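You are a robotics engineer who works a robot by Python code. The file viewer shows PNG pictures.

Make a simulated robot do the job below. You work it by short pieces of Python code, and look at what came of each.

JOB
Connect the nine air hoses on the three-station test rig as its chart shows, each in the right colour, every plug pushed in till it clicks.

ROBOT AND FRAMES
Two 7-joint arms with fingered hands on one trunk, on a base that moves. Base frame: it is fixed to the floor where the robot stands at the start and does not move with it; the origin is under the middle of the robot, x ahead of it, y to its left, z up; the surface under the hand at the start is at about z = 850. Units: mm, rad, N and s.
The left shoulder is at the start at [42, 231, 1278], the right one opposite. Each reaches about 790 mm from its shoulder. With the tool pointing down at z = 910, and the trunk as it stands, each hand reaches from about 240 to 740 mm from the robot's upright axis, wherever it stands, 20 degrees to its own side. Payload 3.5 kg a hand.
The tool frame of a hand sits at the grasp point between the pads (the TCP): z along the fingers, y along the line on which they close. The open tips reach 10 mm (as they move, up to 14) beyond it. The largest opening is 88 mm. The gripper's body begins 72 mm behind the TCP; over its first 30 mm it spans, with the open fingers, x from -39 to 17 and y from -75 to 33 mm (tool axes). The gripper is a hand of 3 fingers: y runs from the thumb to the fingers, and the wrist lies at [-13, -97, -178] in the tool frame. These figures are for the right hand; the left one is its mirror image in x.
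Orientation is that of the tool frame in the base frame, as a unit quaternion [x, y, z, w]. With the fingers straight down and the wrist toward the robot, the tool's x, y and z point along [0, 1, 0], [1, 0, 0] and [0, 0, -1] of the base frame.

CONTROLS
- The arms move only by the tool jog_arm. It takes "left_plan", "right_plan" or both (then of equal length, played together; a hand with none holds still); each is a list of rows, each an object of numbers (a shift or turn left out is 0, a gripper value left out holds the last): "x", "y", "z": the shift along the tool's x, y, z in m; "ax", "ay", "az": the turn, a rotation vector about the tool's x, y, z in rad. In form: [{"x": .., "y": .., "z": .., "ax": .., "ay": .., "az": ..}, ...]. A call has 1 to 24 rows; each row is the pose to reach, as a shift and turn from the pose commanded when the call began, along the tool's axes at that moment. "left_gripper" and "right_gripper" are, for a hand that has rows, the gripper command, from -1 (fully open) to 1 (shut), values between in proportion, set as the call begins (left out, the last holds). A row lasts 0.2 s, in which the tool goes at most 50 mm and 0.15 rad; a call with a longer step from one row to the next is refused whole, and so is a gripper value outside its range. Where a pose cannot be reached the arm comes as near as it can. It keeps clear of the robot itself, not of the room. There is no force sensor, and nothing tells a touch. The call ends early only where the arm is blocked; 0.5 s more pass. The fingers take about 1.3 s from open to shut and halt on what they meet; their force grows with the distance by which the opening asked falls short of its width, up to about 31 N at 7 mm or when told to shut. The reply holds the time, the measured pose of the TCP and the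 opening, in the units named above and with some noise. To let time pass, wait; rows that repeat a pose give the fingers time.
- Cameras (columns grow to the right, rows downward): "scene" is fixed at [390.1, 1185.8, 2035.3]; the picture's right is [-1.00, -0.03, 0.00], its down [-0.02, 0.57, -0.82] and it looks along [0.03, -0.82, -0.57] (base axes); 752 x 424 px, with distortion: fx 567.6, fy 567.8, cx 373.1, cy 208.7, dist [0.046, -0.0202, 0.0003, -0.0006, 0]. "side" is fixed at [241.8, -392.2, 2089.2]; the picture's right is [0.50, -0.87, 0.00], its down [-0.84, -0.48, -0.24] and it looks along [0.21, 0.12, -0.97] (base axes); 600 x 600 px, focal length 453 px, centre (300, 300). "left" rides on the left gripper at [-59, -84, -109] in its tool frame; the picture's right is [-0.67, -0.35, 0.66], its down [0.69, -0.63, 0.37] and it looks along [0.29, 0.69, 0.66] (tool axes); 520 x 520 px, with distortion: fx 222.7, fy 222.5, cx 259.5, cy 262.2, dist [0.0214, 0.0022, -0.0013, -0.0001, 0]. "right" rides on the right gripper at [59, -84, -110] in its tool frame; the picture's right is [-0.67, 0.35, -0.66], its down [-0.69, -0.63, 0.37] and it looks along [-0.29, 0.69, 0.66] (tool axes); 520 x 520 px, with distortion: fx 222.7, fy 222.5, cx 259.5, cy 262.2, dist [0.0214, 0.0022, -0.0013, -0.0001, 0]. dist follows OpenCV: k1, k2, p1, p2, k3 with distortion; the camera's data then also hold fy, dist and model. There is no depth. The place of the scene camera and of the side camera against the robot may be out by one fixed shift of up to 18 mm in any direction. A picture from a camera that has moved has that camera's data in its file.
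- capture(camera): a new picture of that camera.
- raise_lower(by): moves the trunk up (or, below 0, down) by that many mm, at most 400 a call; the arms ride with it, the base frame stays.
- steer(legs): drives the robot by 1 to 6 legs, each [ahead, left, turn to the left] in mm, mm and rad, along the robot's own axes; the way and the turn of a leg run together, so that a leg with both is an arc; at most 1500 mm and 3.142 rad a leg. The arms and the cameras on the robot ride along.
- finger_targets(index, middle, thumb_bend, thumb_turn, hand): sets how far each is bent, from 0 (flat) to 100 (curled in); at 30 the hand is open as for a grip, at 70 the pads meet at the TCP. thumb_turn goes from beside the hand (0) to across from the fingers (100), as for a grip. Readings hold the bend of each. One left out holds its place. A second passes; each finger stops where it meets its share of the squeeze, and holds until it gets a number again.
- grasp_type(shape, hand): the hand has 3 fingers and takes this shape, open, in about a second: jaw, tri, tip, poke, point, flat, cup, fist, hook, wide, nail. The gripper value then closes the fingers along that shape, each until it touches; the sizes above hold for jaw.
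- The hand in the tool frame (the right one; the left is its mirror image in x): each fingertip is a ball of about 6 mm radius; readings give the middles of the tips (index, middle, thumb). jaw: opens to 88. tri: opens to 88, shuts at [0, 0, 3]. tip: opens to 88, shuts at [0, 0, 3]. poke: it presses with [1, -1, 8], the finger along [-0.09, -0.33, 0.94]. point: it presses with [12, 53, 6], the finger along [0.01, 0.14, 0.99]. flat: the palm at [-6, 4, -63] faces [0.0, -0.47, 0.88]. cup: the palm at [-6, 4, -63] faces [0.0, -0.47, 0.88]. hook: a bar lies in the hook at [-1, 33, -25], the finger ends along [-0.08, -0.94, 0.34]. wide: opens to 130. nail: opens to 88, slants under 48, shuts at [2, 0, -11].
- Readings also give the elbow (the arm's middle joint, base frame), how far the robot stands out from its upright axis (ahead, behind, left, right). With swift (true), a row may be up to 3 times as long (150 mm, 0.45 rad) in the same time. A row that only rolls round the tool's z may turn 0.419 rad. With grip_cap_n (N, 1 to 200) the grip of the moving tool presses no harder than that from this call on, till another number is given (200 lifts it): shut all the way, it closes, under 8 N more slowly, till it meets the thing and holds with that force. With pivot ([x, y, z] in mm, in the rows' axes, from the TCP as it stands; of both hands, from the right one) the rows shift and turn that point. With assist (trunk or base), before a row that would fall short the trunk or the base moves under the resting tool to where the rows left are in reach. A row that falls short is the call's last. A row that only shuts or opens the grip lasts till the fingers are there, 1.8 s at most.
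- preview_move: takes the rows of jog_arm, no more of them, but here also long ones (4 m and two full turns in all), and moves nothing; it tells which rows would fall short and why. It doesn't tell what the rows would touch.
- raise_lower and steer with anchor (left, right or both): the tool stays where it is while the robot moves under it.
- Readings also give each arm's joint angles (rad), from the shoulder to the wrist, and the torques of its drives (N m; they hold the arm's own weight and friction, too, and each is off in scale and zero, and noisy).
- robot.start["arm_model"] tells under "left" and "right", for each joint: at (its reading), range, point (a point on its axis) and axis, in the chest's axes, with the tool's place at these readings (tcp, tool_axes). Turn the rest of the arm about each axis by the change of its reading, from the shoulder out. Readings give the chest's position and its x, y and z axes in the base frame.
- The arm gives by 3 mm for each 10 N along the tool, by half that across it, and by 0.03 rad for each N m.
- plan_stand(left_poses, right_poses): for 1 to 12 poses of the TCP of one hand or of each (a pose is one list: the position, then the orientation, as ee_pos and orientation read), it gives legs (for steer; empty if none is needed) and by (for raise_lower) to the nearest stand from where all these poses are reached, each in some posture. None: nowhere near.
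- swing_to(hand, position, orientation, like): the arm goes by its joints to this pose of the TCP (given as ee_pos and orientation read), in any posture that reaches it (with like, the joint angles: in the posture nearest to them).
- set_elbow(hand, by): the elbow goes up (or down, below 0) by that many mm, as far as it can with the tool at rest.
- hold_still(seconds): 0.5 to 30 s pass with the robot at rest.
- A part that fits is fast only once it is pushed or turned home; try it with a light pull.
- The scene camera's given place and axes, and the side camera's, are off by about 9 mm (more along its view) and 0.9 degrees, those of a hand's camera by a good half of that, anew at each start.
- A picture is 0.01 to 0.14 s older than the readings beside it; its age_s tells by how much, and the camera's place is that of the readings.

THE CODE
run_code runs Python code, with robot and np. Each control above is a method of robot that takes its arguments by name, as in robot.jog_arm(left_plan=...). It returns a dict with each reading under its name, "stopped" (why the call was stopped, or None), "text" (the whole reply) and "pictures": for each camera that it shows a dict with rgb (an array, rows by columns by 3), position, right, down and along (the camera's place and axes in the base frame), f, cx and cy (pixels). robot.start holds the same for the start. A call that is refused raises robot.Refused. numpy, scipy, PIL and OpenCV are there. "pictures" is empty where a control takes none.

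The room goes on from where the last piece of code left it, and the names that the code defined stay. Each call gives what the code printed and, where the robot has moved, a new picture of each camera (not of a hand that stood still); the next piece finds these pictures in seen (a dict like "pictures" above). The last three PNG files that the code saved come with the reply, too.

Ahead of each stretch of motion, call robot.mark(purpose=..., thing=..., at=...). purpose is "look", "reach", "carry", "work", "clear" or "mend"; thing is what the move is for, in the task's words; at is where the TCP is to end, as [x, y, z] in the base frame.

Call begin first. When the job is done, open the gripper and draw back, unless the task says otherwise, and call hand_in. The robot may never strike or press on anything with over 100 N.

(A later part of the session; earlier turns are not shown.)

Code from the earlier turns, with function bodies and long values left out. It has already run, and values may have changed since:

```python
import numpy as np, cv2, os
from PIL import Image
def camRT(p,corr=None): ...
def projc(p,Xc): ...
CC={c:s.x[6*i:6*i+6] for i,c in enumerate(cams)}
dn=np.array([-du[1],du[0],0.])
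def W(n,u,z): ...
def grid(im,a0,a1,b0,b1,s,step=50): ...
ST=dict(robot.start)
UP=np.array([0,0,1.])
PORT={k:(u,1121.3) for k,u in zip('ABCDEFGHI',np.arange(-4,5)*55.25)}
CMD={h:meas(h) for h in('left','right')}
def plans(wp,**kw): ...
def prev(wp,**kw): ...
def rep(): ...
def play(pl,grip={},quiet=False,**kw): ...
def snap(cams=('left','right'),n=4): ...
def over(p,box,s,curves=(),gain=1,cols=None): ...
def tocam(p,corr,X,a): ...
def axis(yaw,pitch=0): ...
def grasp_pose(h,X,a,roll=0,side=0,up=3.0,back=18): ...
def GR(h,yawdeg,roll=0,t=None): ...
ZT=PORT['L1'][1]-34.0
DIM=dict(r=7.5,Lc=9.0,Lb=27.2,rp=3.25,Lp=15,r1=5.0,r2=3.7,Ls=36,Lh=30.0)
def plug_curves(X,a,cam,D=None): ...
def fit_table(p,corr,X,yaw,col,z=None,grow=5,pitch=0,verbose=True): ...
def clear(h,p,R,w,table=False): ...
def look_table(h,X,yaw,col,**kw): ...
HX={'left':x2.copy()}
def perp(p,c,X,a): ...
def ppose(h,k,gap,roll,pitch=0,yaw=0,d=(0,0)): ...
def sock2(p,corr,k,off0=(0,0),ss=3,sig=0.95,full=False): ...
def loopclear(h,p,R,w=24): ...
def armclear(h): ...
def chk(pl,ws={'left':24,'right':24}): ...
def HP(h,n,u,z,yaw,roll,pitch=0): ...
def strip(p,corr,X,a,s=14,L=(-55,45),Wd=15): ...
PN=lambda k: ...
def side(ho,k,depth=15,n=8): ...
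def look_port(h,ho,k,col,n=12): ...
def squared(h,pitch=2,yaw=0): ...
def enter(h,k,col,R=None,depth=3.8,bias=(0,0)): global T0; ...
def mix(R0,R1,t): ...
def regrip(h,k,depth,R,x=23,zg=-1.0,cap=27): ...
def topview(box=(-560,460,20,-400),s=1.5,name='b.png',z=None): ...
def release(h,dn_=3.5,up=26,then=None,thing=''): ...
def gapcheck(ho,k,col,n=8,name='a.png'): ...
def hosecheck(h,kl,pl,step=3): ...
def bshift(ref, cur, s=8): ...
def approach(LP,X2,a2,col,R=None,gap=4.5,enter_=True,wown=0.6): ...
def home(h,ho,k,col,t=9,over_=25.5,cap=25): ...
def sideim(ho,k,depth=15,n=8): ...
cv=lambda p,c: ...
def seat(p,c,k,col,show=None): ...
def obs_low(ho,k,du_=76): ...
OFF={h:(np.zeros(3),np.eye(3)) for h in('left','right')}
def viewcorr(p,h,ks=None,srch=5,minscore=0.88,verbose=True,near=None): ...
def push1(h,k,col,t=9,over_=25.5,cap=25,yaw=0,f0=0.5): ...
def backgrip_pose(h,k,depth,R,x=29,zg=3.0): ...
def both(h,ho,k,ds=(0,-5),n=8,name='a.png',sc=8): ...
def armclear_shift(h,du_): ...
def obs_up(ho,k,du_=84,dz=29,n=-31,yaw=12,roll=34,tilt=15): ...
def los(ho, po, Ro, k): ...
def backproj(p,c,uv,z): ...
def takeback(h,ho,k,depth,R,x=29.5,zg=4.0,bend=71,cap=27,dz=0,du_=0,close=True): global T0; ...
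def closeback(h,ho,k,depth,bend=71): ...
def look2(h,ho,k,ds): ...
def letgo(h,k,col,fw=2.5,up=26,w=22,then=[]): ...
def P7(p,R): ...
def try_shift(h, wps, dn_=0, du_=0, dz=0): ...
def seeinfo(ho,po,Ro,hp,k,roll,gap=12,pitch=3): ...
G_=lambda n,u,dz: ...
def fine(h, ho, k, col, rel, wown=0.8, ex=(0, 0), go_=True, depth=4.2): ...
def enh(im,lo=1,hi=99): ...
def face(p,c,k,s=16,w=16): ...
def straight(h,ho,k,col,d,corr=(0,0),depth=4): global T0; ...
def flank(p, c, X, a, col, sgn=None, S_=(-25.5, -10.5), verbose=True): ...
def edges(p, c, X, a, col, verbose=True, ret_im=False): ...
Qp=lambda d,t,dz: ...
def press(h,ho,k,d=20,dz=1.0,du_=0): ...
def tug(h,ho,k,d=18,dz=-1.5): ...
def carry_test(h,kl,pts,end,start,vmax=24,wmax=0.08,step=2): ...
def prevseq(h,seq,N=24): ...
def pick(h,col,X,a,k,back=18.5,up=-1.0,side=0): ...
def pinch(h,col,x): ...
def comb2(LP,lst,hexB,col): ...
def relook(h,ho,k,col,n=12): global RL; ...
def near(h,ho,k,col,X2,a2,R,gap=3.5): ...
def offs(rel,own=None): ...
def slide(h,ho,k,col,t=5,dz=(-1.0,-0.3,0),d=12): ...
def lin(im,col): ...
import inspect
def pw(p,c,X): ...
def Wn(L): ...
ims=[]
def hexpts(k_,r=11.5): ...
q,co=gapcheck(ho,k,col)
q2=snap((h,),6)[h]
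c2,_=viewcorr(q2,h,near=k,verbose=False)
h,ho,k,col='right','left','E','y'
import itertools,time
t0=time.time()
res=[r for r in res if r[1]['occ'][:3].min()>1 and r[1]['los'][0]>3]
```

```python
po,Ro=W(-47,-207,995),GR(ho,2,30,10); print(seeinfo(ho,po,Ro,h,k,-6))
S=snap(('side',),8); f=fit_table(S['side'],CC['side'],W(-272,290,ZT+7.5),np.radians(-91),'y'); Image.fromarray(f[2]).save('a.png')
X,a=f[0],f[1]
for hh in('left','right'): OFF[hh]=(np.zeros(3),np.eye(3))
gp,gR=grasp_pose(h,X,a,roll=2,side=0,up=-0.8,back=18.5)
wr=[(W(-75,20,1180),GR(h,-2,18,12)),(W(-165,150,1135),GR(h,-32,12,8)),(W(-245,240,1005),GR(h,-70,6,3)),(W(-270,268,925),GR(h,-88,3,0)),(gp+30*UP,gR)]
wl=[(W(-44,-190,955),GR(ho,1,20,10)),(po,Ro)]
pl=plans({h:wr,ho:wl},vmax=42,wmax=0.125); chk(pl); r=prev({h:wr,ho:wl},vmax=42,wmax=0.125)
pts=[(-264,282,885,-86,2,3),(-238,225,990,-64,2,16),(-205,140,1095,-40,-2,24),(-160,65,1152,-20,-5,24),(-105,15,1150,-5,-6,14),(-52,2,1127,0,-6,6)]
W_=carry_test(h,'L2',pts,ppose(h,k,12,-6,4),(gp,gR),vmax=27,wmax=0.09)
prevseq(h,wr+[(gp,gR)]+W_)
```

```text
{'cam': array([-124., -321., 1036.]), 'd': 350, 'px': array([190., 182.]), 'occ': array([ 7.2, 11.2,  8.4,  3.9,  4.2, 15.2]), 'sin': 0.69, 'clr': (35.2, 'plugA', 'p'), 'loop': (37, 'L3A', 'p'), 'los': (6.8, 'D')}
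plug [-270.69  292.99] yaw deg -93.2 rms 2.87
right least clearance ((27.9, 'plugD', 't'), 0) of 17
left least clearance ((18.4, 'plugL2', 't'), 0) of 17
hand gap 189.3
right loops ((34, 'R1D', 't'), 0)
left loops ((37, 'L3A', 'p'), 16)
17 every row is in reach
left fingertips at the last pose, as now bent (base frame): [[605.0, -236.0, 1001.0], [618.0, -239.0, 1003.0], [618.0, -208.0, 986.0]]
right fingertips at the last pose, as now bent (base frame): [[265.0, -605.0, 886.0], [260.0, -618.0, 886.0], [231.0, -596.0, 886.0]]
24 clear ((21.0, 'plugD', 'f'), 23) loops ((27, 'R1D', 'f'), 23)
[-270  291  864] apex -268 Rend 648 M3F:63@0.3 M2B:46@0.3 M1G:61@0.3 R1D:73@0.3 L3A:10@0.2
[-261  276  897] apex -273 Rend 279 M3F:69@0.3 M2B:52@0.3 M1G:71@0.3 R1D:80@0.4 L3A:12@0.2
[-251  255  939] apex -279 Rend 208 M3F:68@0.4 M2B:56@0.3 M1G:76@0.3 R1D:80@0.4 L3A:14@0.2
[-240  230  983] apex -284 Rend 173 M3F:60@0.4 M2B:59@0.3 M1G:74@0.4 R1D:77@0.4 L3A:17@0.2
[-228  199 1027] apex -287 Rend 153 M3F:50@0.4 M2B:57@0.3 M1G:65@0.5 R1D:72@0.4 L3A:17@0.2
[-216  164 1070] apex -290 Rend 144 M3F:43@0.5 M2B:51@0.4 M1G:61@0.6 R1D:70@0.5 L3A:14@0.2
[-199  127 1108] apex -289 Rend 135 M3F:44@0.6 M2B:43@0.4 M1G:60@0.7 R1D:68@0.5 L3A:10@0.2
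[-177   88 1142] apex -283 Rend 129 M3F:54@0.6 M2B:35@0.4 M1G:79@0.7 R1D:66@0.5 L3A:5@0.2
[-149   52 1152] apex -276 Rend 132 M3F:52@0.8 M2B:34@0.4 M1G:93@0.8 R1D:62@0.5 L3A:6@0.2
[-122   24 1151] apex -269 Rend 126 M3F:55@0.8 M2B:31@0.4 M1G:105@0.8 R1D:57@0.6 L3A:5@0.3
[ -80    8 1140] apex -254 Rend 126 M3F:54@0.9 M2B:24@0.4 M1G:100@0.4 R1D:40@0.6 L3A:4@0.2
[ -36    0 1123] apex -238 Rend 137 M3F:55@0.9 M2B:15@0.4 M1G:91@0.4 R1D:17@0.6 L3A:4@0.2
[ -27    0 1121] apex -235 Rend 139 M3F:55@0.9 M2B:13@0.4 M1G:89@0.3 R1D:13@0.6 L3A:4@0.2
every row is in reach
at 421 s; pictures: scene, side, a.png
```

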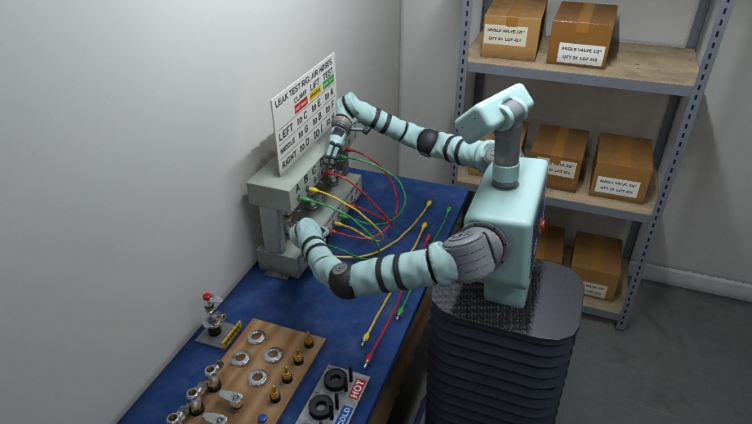

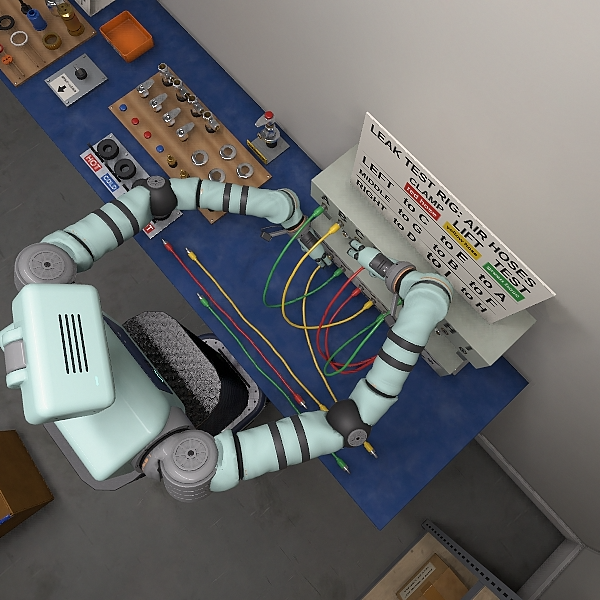

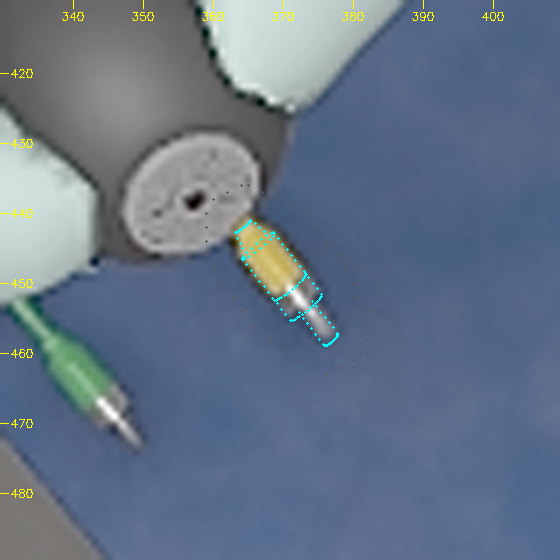

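```python
robot.mark(purpose='reach',thing='yellow hose free plug',at=[float(v) for v in gp])
play(pl)
f,p,c,im=look_table(h,X,np.radians(-92),col); Image.fromarray(im).save('a.png')
```

```text
left nuz [ -47.7 -206.8  996.3] err [-0.7  0.2  1.3] rot(mrad) [6. 4. 1.] w 23.2 q [1.04, 0.634, -0.853, 1.333, 2.231, -0.887, -0.937] elbow [-301. -554. 1098.]
right nuz [-270.1  275.3  889. ] err [-0.4  0.7 -0. ] rot(mrad) [-0.  1.  1.] w 23.0 q [-0.417, 0.986, 0.319, 2.04, 1.216, -1.096, 0.492] elbow [-664.  285. 1066.]
clock 424.7 chest [-611.6 -207.9 1213.5]
right sock {'R2': 0.98, 'R3': 0.97} shift [ 0.3  -0.1  -0.15] [ 0.03 -0.2  -0.06] res 0.2
right actual [-271.09  275.82  888.49] off [-1.44  1.3  -0.54] [-2.39  3.41 -2.08]
plug [-270.93  291.41] yaw deg -91.3 rms 1.57
at 425 s; pictures: scene, right, left, side, a.png
```

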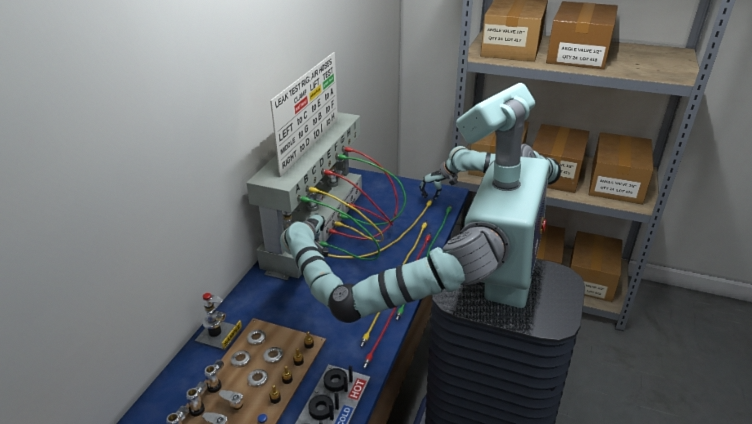

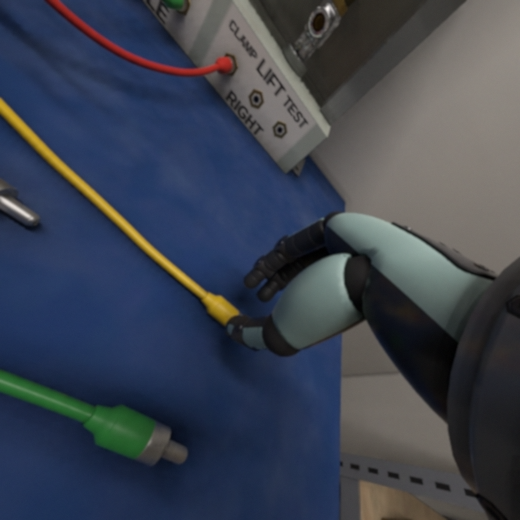

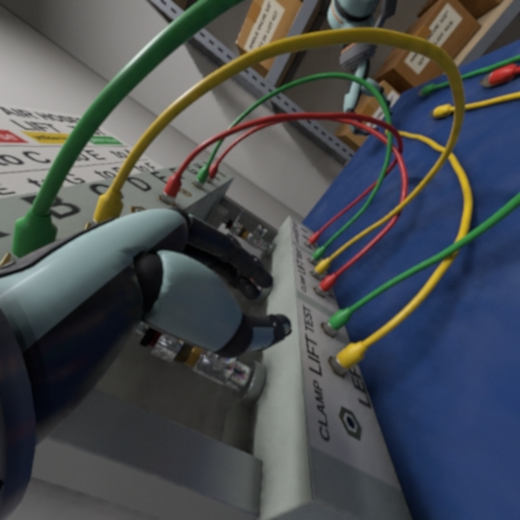

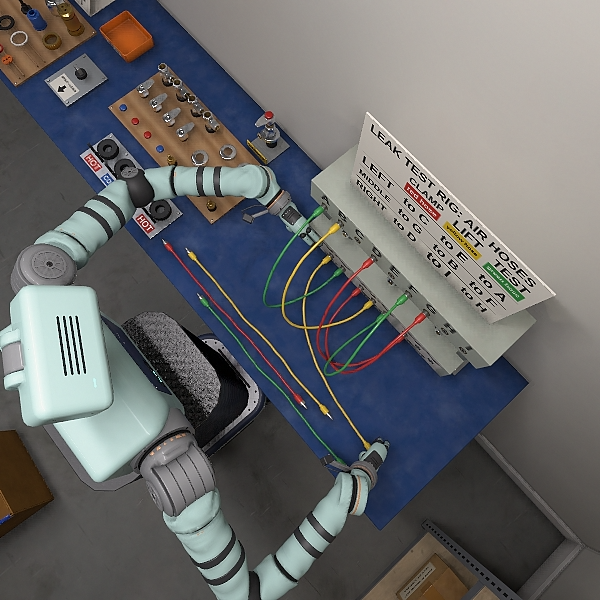

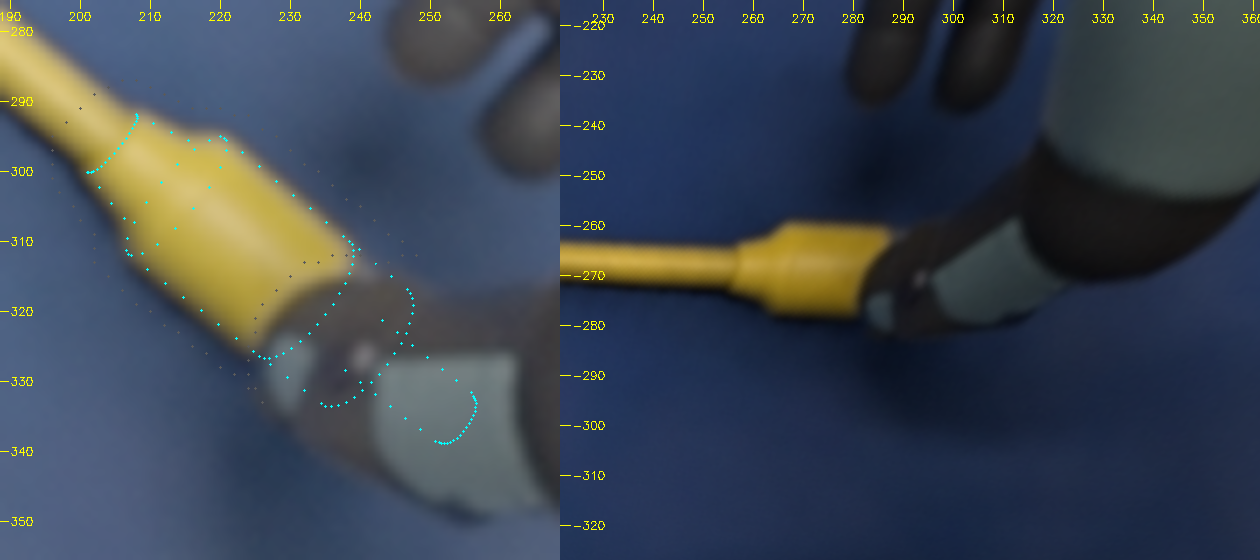

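```python
x=pick(h,col,f[0],axis(np.radians(-91.5)),k); print(x)
```

```text
right sock {'R2': 0.96, 'R3': 0.97} shift [-0.31 -0.34 -0.26] [ 0.21 -1.41  0.11] res 0.3
right actual [-269.92  271.4   860.07] off [-0.95 -0.22  0.72] [-3.84  2.71 -4.25]
right shoulder [-19.55   1.53   0.65] pitch,yaw [-0.08  2.08] +- [1.09 0.84] at s=-18 [-1.56  0.87  0.67] rms 0.52
tips [[4.9, 17.1, 2.6], [-8.5, 17.6, 2.8], [-0.4, -17.5, 2.0]]
t 427.5 w 7.7 [[6.3, 6.9, 3.2], [-10.5, 7.1, 2.7], [0.1, -14.1, 2.8]]
right shoulder [-19.85  -3.35   0.7 ] pitch,yaw [-2.95 -0.15] +- [1.06 0.66] at s=-18 [-1.87 -3.3   1.62] rms 0.56
[-19.85  -3.35   0.7   -0.05  -0.  ]
at 428 s; pictures: scene, right, side, a.png, t.png
```

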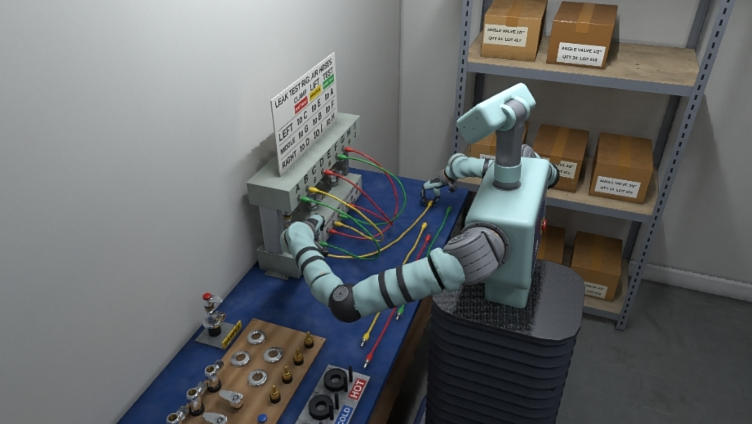

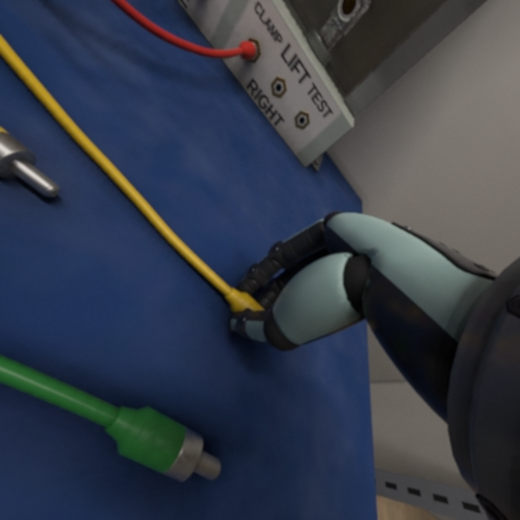

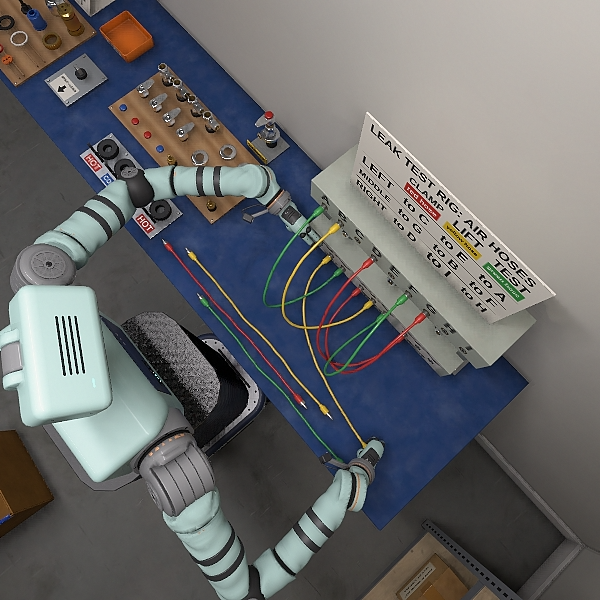

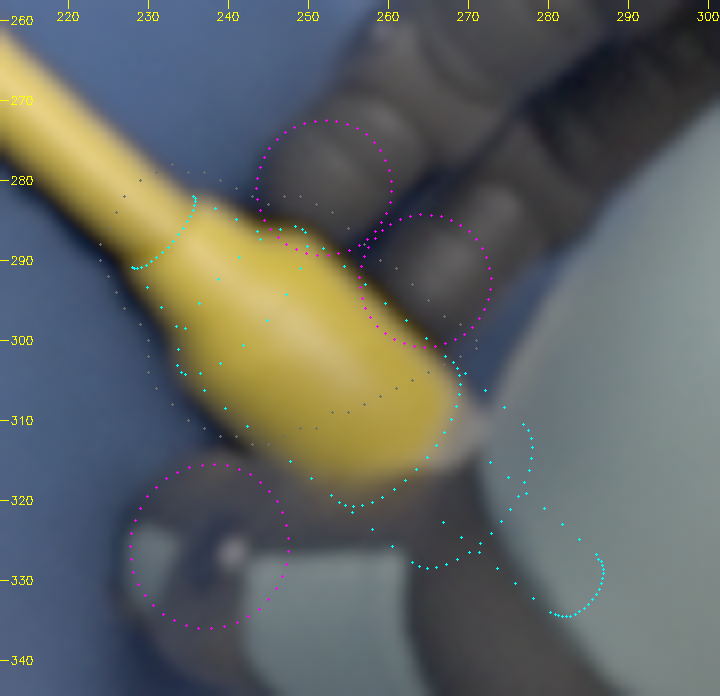

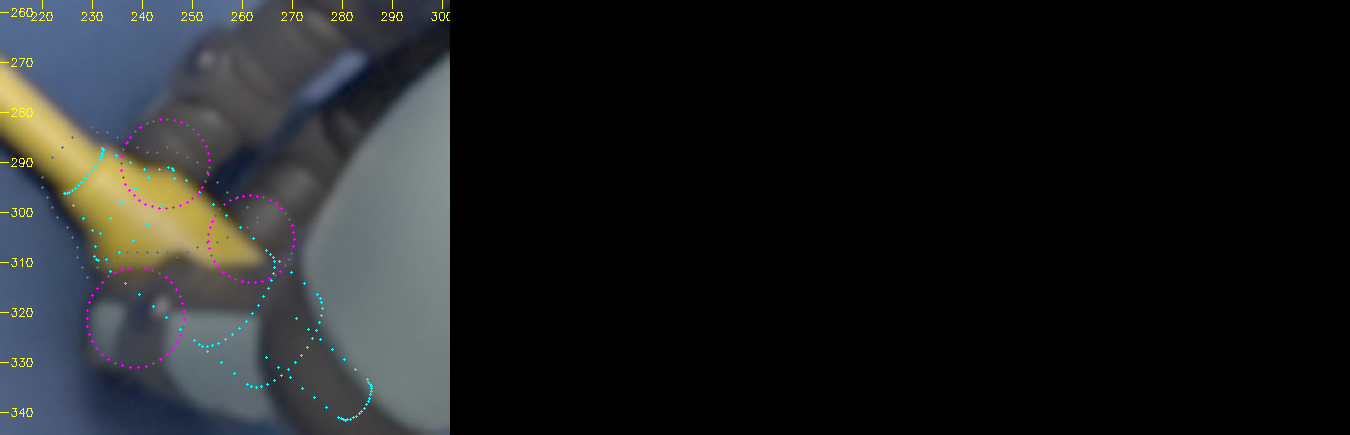

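```python
HX[h]=np.array([-20,-3.6,1.2,-0.03,-0.025]); OFF[h]=(np.zeros(3),np.eye(3))
W_=[HP(h,*p_) for p_ in pts]+[ppose(h,k,12,-6,4)]
pl=plans({h:W_},vmax=27,wmax=0.09); chk(pl,{'left':24,'right':9})
robot.mark(purpose='carry',thing='yellow hose free plug to port E',at=[float(v) for v in W_[-1][0]])
play(pl); print(ST[h+'_fingertips'],armclear(h))
LP=look_port(h,ho,k,col,n=18)
```

```text
right least clearance ((19.0, 'plugD', 'f'), 23) of 24
hand gap 186.4
right loops ((25, 'R1D', 'f'), 23)
left nuz [ -47.5 -207.   995.8] err [-0.5  0.   0.8] rot(mrad) [6. 4. 3.] w 23.2 q [1.038, 0.637, -0.855, 1.34, 2.227, -0.883, -0.934] elbow [-303. -559. 1099.]
right nuz [ -48.2   -3.9 1121.2] err [-1.1 -0.7 -0.3] rot(mrad) [ 3.  1. -4.] w 7.0 q [1.363, 0.88, -0.75, 1.187, 2.443, -1.969, -0.351] elbow [-293.  184. 1216.]
clock 433.0 chest [-609.3 -206.9 1213.5]
[[6.3, 7.8, 2.7], [-9.3, 8.0, 2.5], [0.1, -14.1, 2.8]] [(120, 'M1G'), (126, 'M3F')]
right sock {'R2': 0.96} shift [ 0.1  -0.89 -0.29] [1.81 1.26 0.14] res 0.1
left sock {'L1': 0.97} shift [-0.18 -0.2  -0.28] [-0.27  0.42 -0.19] res 0.1
right actual [ -47.55   -3.19 1119.88] off [-0.49  0.08 -1.57] [ 5.36  3.12 -5.5 ]
tip [ -12.51    0.28 1120.96] port [   0.  1122.4] axis [0.3 4.2]
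right shoulder [-20.25  -3.52  -1.06] pitch,yaw [-7.25 -1.45] +- [0.54 0.17] at s=-18 [-2.4  -3.07  1.22] rms 0.62
own-perp change at tip -2.2 e [ 0.03  0.87 -0.49] cross e [-0.07 -0.22  0.97]
at 433 s; pictures: scene, right, side, a.png
```

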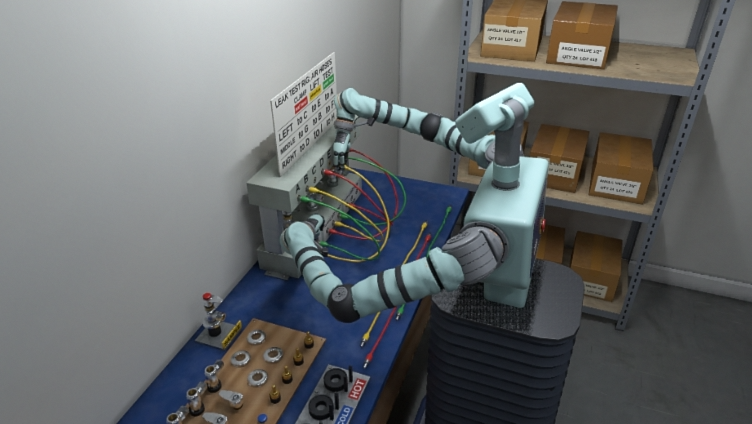

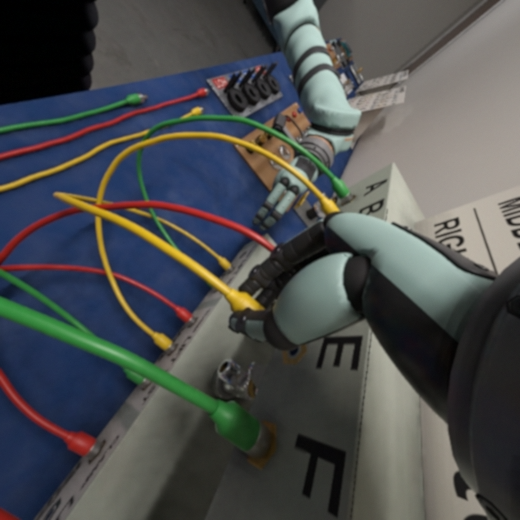

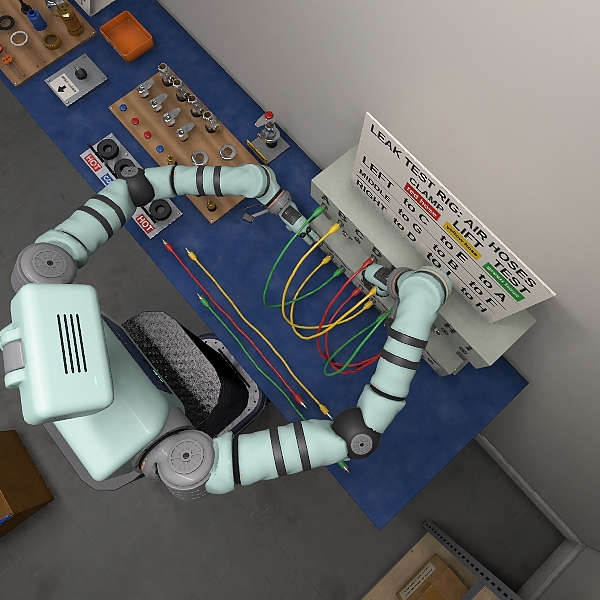

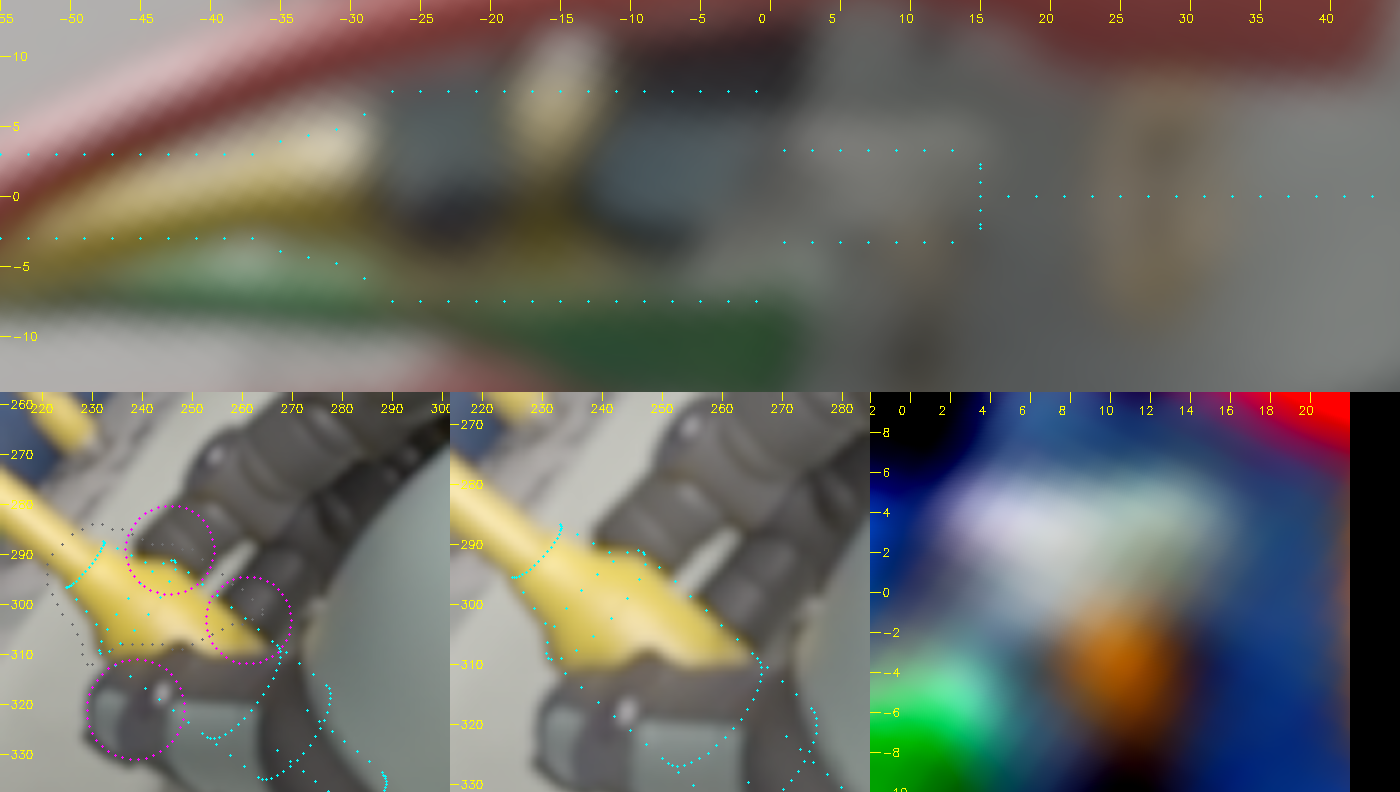

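```python
S=LP['S']; 
B=grid(enh(strip(S[ho],LP['co'],LP['X'],LP['a'],16,(-6,40),20)),-6,40,20,-20,16,2)
cc=pw(S[ho],LP['co'],W(0,*PORT[k]))[0].round().astype(int)
def plugo(p,c,X,a): 
    Xc,ac=tocam(p,c,X,a); return projc(p,plug_curves(Xc,ac,np.zeros(3),DIM))
im=over(S[ho],(cc[0]-32,cc[1]-40,cc[0]+32,cc[1]+24),10,[pw(S[ho],LP['co'],hexpts(k_,10.5)) for k_ in('D','E','F')]+[plugo(S[ho],LP['co'],W(0,*PORT[k_]),dn) for k_ in 'DF'],1.6)
Image.fromarray(np.hstack([B[:640],im[:640]])).save('b.png')
e=perp(S[ho],LP['co'],LP['X'],LP['a']); tc=camRT(S[ho],LP['co'])[1]; P_=W(0,*PORT[k]); w=np.cross(e,LP['a']); lam=((LP['X']-tc)@w)/((P_-tc)@w); print((tc+lam*(P_-tc)-LP['X'])@e)
edges(S[h],LP['c'],LP['X'],LP['a'],col)
```

```text
0.6335984785959624
relief mid [-0.55 -0.51 -0.42 -0.3  -0.15] half [3.4 3.7 3.9 4.1 4.4] flank [-0.49 -0.51 -0.63 -0.73 -0.63 -0.43 -0.28 -0.23 -0.24 -0.26 -0.28 -0.2  -0.01  0.22  0.37] w [1.  1.  1.  1.  1.  1.  1.  1.  1.  1.  1.  1.  1.  1.  0.7]
  flank only: slope 3.3 tip 1.58 | all: slope 1.2 at -20 -0.31 tip 0.43 (toward fingers)
at 433 s; pictures: b.png
```

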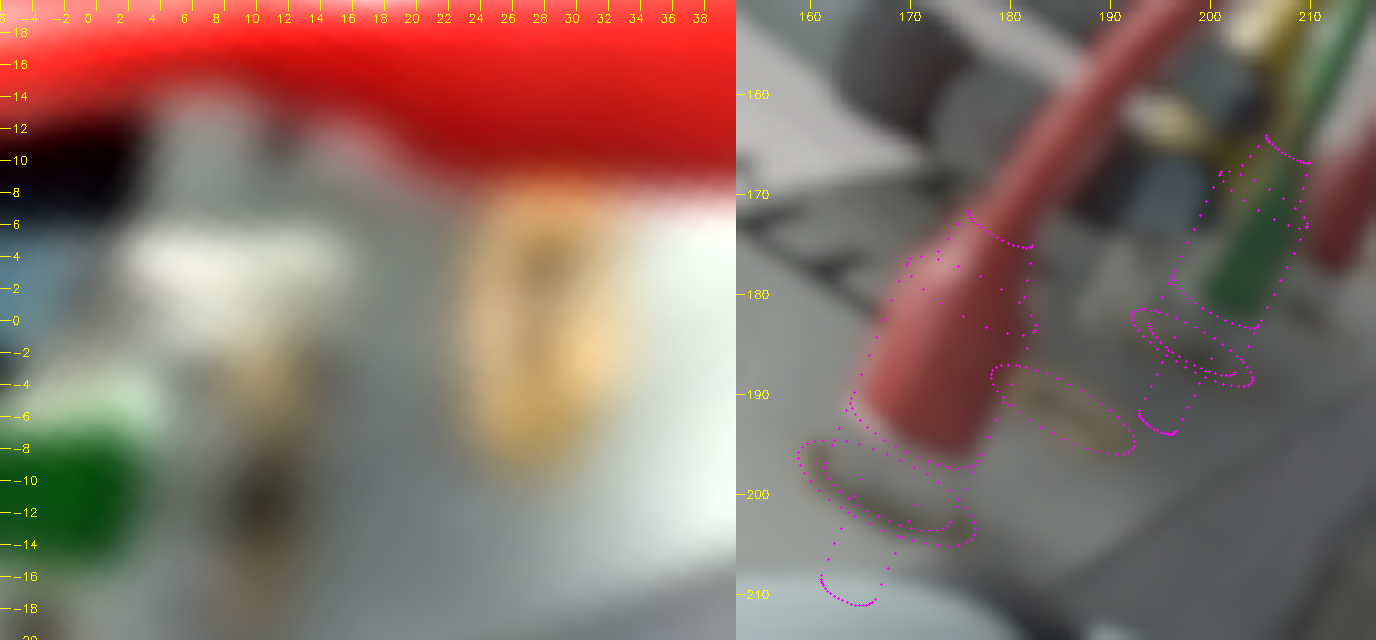

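```python
X2,a2=comb2(LP,[(-33,1.7),(11,2.2)],0.6,col)
near(h,ho,k,col,X2,a2,squared(h,3,0))
```

```text
socket predicted 0.63 seen 0.6
relief mid [0.35 0.41 0.49 0.6  0.73] half [3.6 3.8 4.1 4.3 4.7] flank [-0.14 -0.3  -0.42 -0.35 -0.18 -0.08 -0.08 -0.11 -0.17 -0.21 -0.14  0.03  0.22  0.36  0.5 ] w [1.  1.  1.  1.  1.  1.  1.  1.  1.  1.  1.  1.  1.  0.6 0.2]
  flank only: slope 2.0 tip 1.02 | all: slope -1.2 at -20 -0.03 tip -0.79 (toward fingers)
HX [-20.23  -4.78  -1.08] [-2.1  0.8] tip [ -12.38    0.64 1123.4 ] axis [-1.9  4.3]
[(4.0, 'beam', 'f'), (16.6, 'plugD', 'f'), (28.7, 'plugF', 't')]
right actual [ -37.49   -5.23 1119.05] off [ 0.61 -0.16 -2.28] [-2.01  5.36 -3.59]
right shoulder [-19.45  -4.6   -2.05] pitch,yaw [-3.13  0.82] +- [0.51 0.17] at s=-18 [-1.47 -4.86 -1.06] rms 0.64
relief mid [0.3  0.32 0.38 0.48 0.6 ] half [3.5 3.7 3.9 4.2 4.5] flank [-0.1  -0.2  -0.38 -0.42 -0.28 -0.12 -0.08 -0.11 -0.13 -0.14 -0.14 -0.07  0.1   0.27  0.44] w [1.  1.  1.  1.  1.  1.  1.  1.  1.  1.  1.  1.  1.  1.  0.5]
  flank only: slope 1.9 tip 0.95 | all: slope -0.9 at -20 -0.03 tip -0.57 (toward fingers)
model tip [  -2.91   -0.33 1121.82] axis [-0.1  3.1] model cross -0.52 toward fingers: edges -0.03 colour fit 0.88 e_f [-0.03 -0.88  0.47] e_cross [-0.05 -0.23  0.97] ['L1']
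at 434 s; pictures: scene, right, side, b.png, a.png
```

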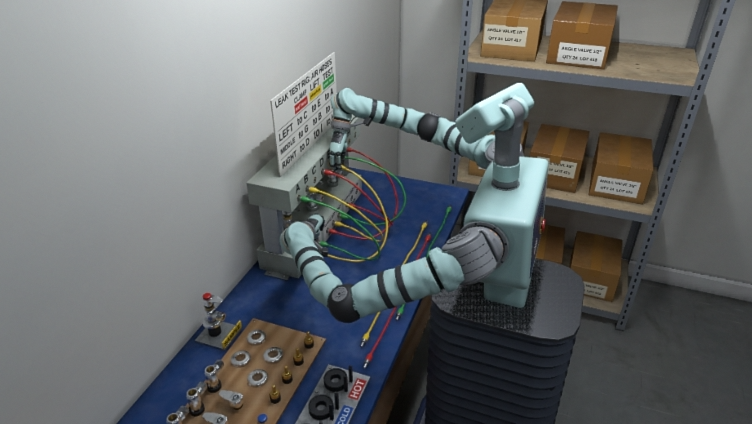

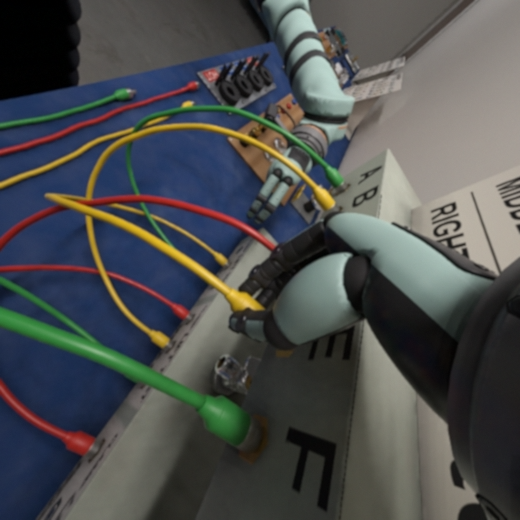

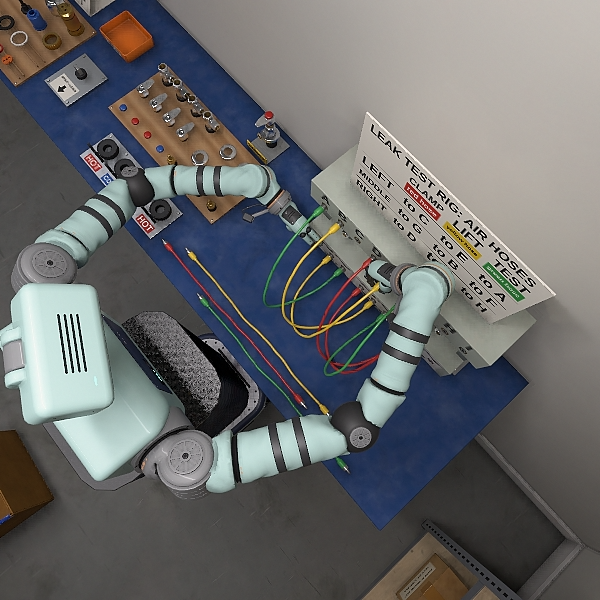

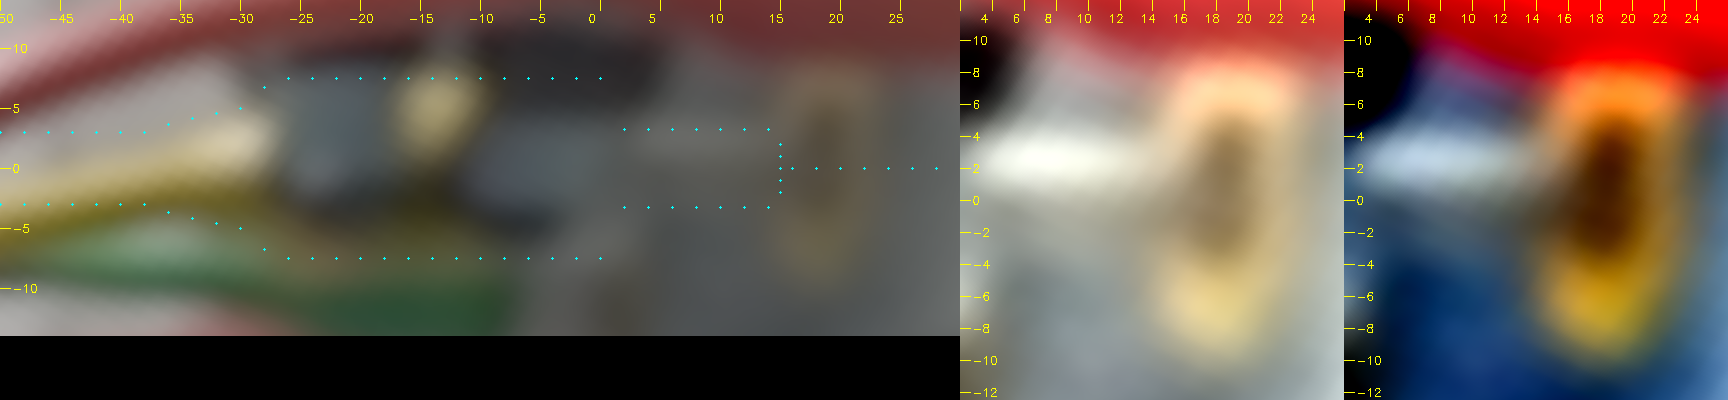

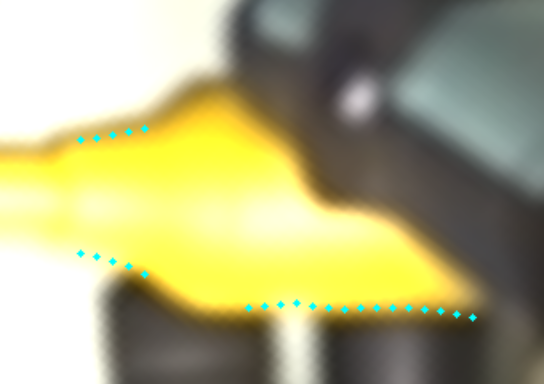

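```python
S=RL['S']; p=S[h]; c=RL['c']
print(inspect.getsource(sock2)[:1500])
ims=[]
for k_ in ('F','E','M1','R1'):
    cc=pw(p,c,W(-8,*PORT[k_]))[0].round().astype(int)
    if cc.min()<30 or cc.max()>490: continue
    ims.append(over(p,(cc[0]-30,cc[1]-30,cc[0]+30,cc[1]+30),8,[pw(p,c,hexpts(k_,10.5)),plugo(p,c,W(-0.7,*PORT[k_]),dn)],1.6,[(255,0,255),(0,255,255)]))
Image.fromarray(np.hstack(ims)).save('b.png')
for k_,cl in (('F','g'),('R1','r'),('M2','y'),('L2','y'),('B','y'),('A','g')):
    try: seat(p,c,k_,cl)
    except Exception as e: print(k_,e)
```

```text
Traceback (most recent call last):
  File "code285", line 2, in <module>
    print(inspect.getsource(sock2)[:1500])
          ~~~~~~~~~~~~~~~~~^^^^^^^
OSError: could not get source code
at 434 s; pictures: none, as the robot has not moved
```

```python
S=RL['S']; p=S[h]; c=RL['c']
ims=[]
for k_ in ('F','E','R1'):
    cc=pw(p,c,W(-8,*PORT[k_]))[0].round().astype(int)
    if cc.min()<30 or cc.max()>490: continue
    ims.append(over(p,(cc[0]-32,cc[1]-32,cc[0]+32,cc[1]+32),8,[pw(p,c,hexpts(k_,10.5)),plugo(p,c,W(-0.7,*PORT[k_]),dn)],1.6,[(255,0,255),(0,255,255)]))
Image.fromarray(np.hstack(ims)).save('b.png')
for k_,cl in (('F','g'),('R1','r'),('M2','y'),('L2','y'),('B','y'),('A','g')):
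    try: seat(p,c,k_,cl)
    except Exception as e: print(k_,e)
```

```text
F right shoulder n 2.29 lat [-0.5 -4.5] [-0.1  4.3] dist 150.0 behind 40.0 rms 0.94
R1 right shoulder n -0.25 lat [-0.3 -0.5] [-0.1  0.7] dist 368.0 behind 15.0 rms 0.52
M2 right shoulder n 0.29 lat [-0.3 -0.1] [0.  0.7] dist 369.0 behind 15.0 rms 0.66
L2 right shoulder n 0.71 lat [-0.4  0.3] [1.1 1.5] dist 432.0 behind 13.0 rms 0.78
B right shoulder n -0.32 lat [-0.4  0.5] [1.3 2.7] dist 274.0 behind 21.0 rms 0.76
A right shoulder n -1.14 lat [0.1 0.5] [3. 2.] dist 321.0 behind 18.0 rms 0.73
at 434 s; pictures: b.png
```

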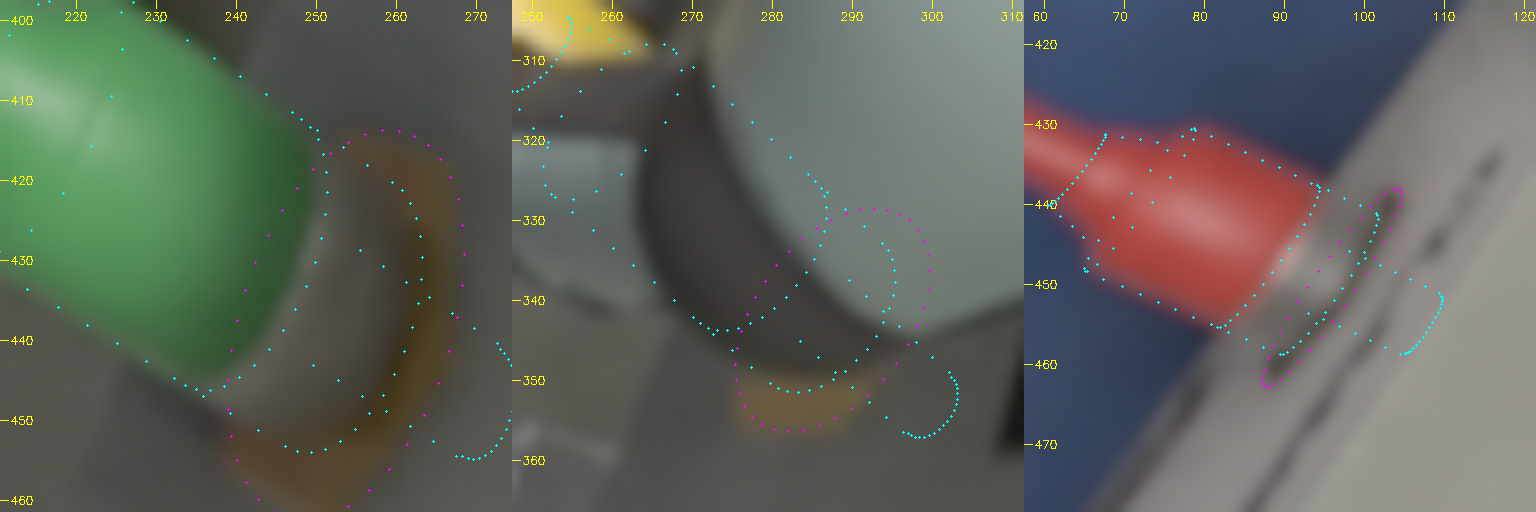

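```python
o=offs(0.0,0.3); print(o)
r=straight(h,ho,k,col,RL['gap']+4.2,-o*0.85)
```

```text
[-0.39 -0.09]
right shoulder [-19.05  -4.67  -2.67] pitch,yaw [-4.36  0.83] +- [0.53 0.17] at s=-18 [-1.1  -4.93 -1.3 ] rms 0.66
hand pushes (n,u,z) [ 2.96 -0.07 -0.38] res [ 0.2   0.2  -0.25  0.09 -0.    0.02  0.01]
TCP [ -31.7   -4.4 1118.9] lag [-1.3  0.5 -0.3] depth 2.3 tip [   0.1 1123.9] w 7.0 [[6.3, 7.8, 2.7], [-9.3, 8.0, 2.5], [0.1, -14.1, 2.8]]
at 435 s; pictures: scene, right, side, t.png, a.png
```

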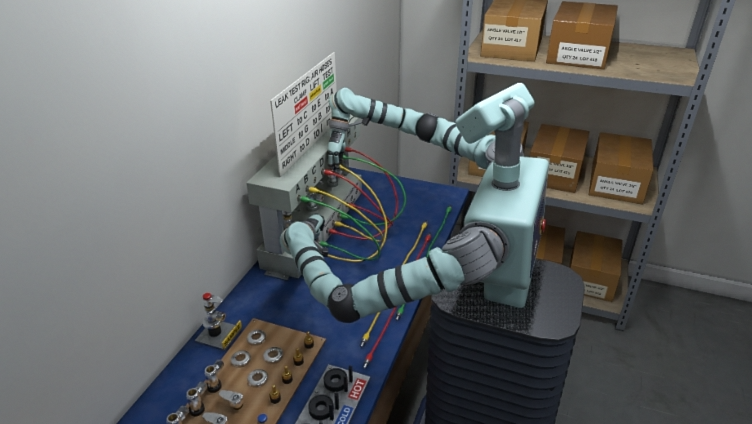

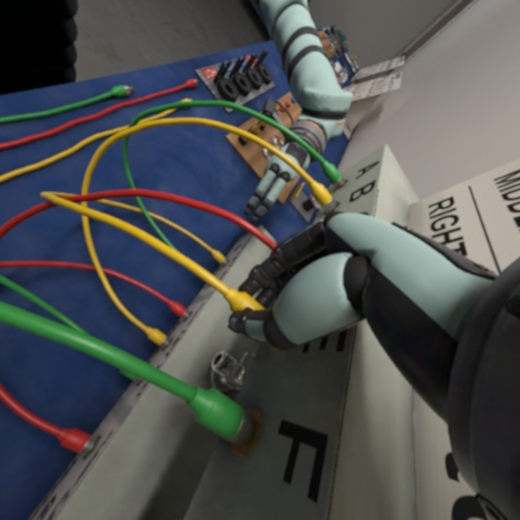

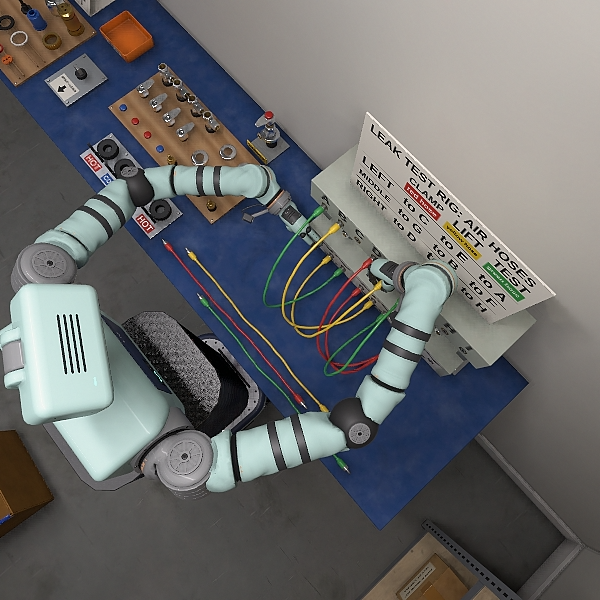

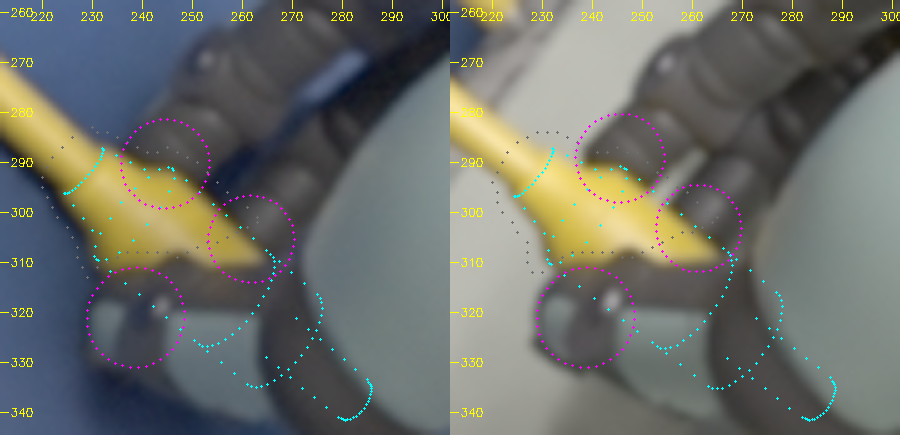

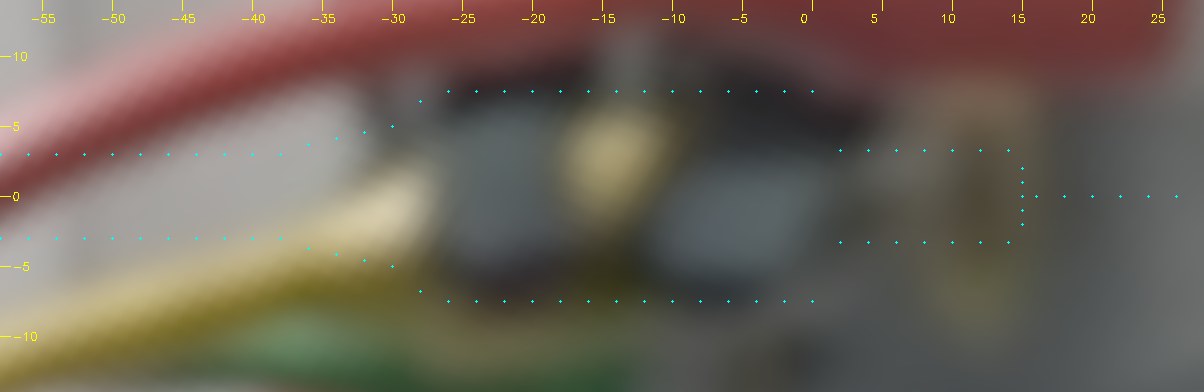

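```python
d_=slide(h,ho,k,col,t=6,dz=(-0.7,0,0.3)); print(d_); q,co=side(ho,k,9)
```

```text
[(7.2, 'beam', 'f'), (16.8, 'plugD', 'f'), (29.0, 'plugF', 't')] [ 1.8 -0.1  1.6]
right shoulder [-17.39  -4.48   1.08] pitch,yaw [6.03 1.13] +- [0.48 0.16] at s=-18 [ 0.51 -4.83 -0.81] rms 0.59
hand pushes (n,u,z) [10.88 -0.57  1.56] res [-0.61  0.56  0.15  0.58 -0.03  0.06 -0.04]
TCP [ -26.1   -5.2 1123.1] lag [-3.5 -0.2  1.5] depth 6.3 tip [  -0.7 1124.6] w 7.0 [[5.7, 8.3, 3.1], [-9.3, 8.0, 2.5], [1.0, -13.3, 3.0]]
6.264767595018192
at 436 s; pictures: scene, right, side, t.png, a.png
```

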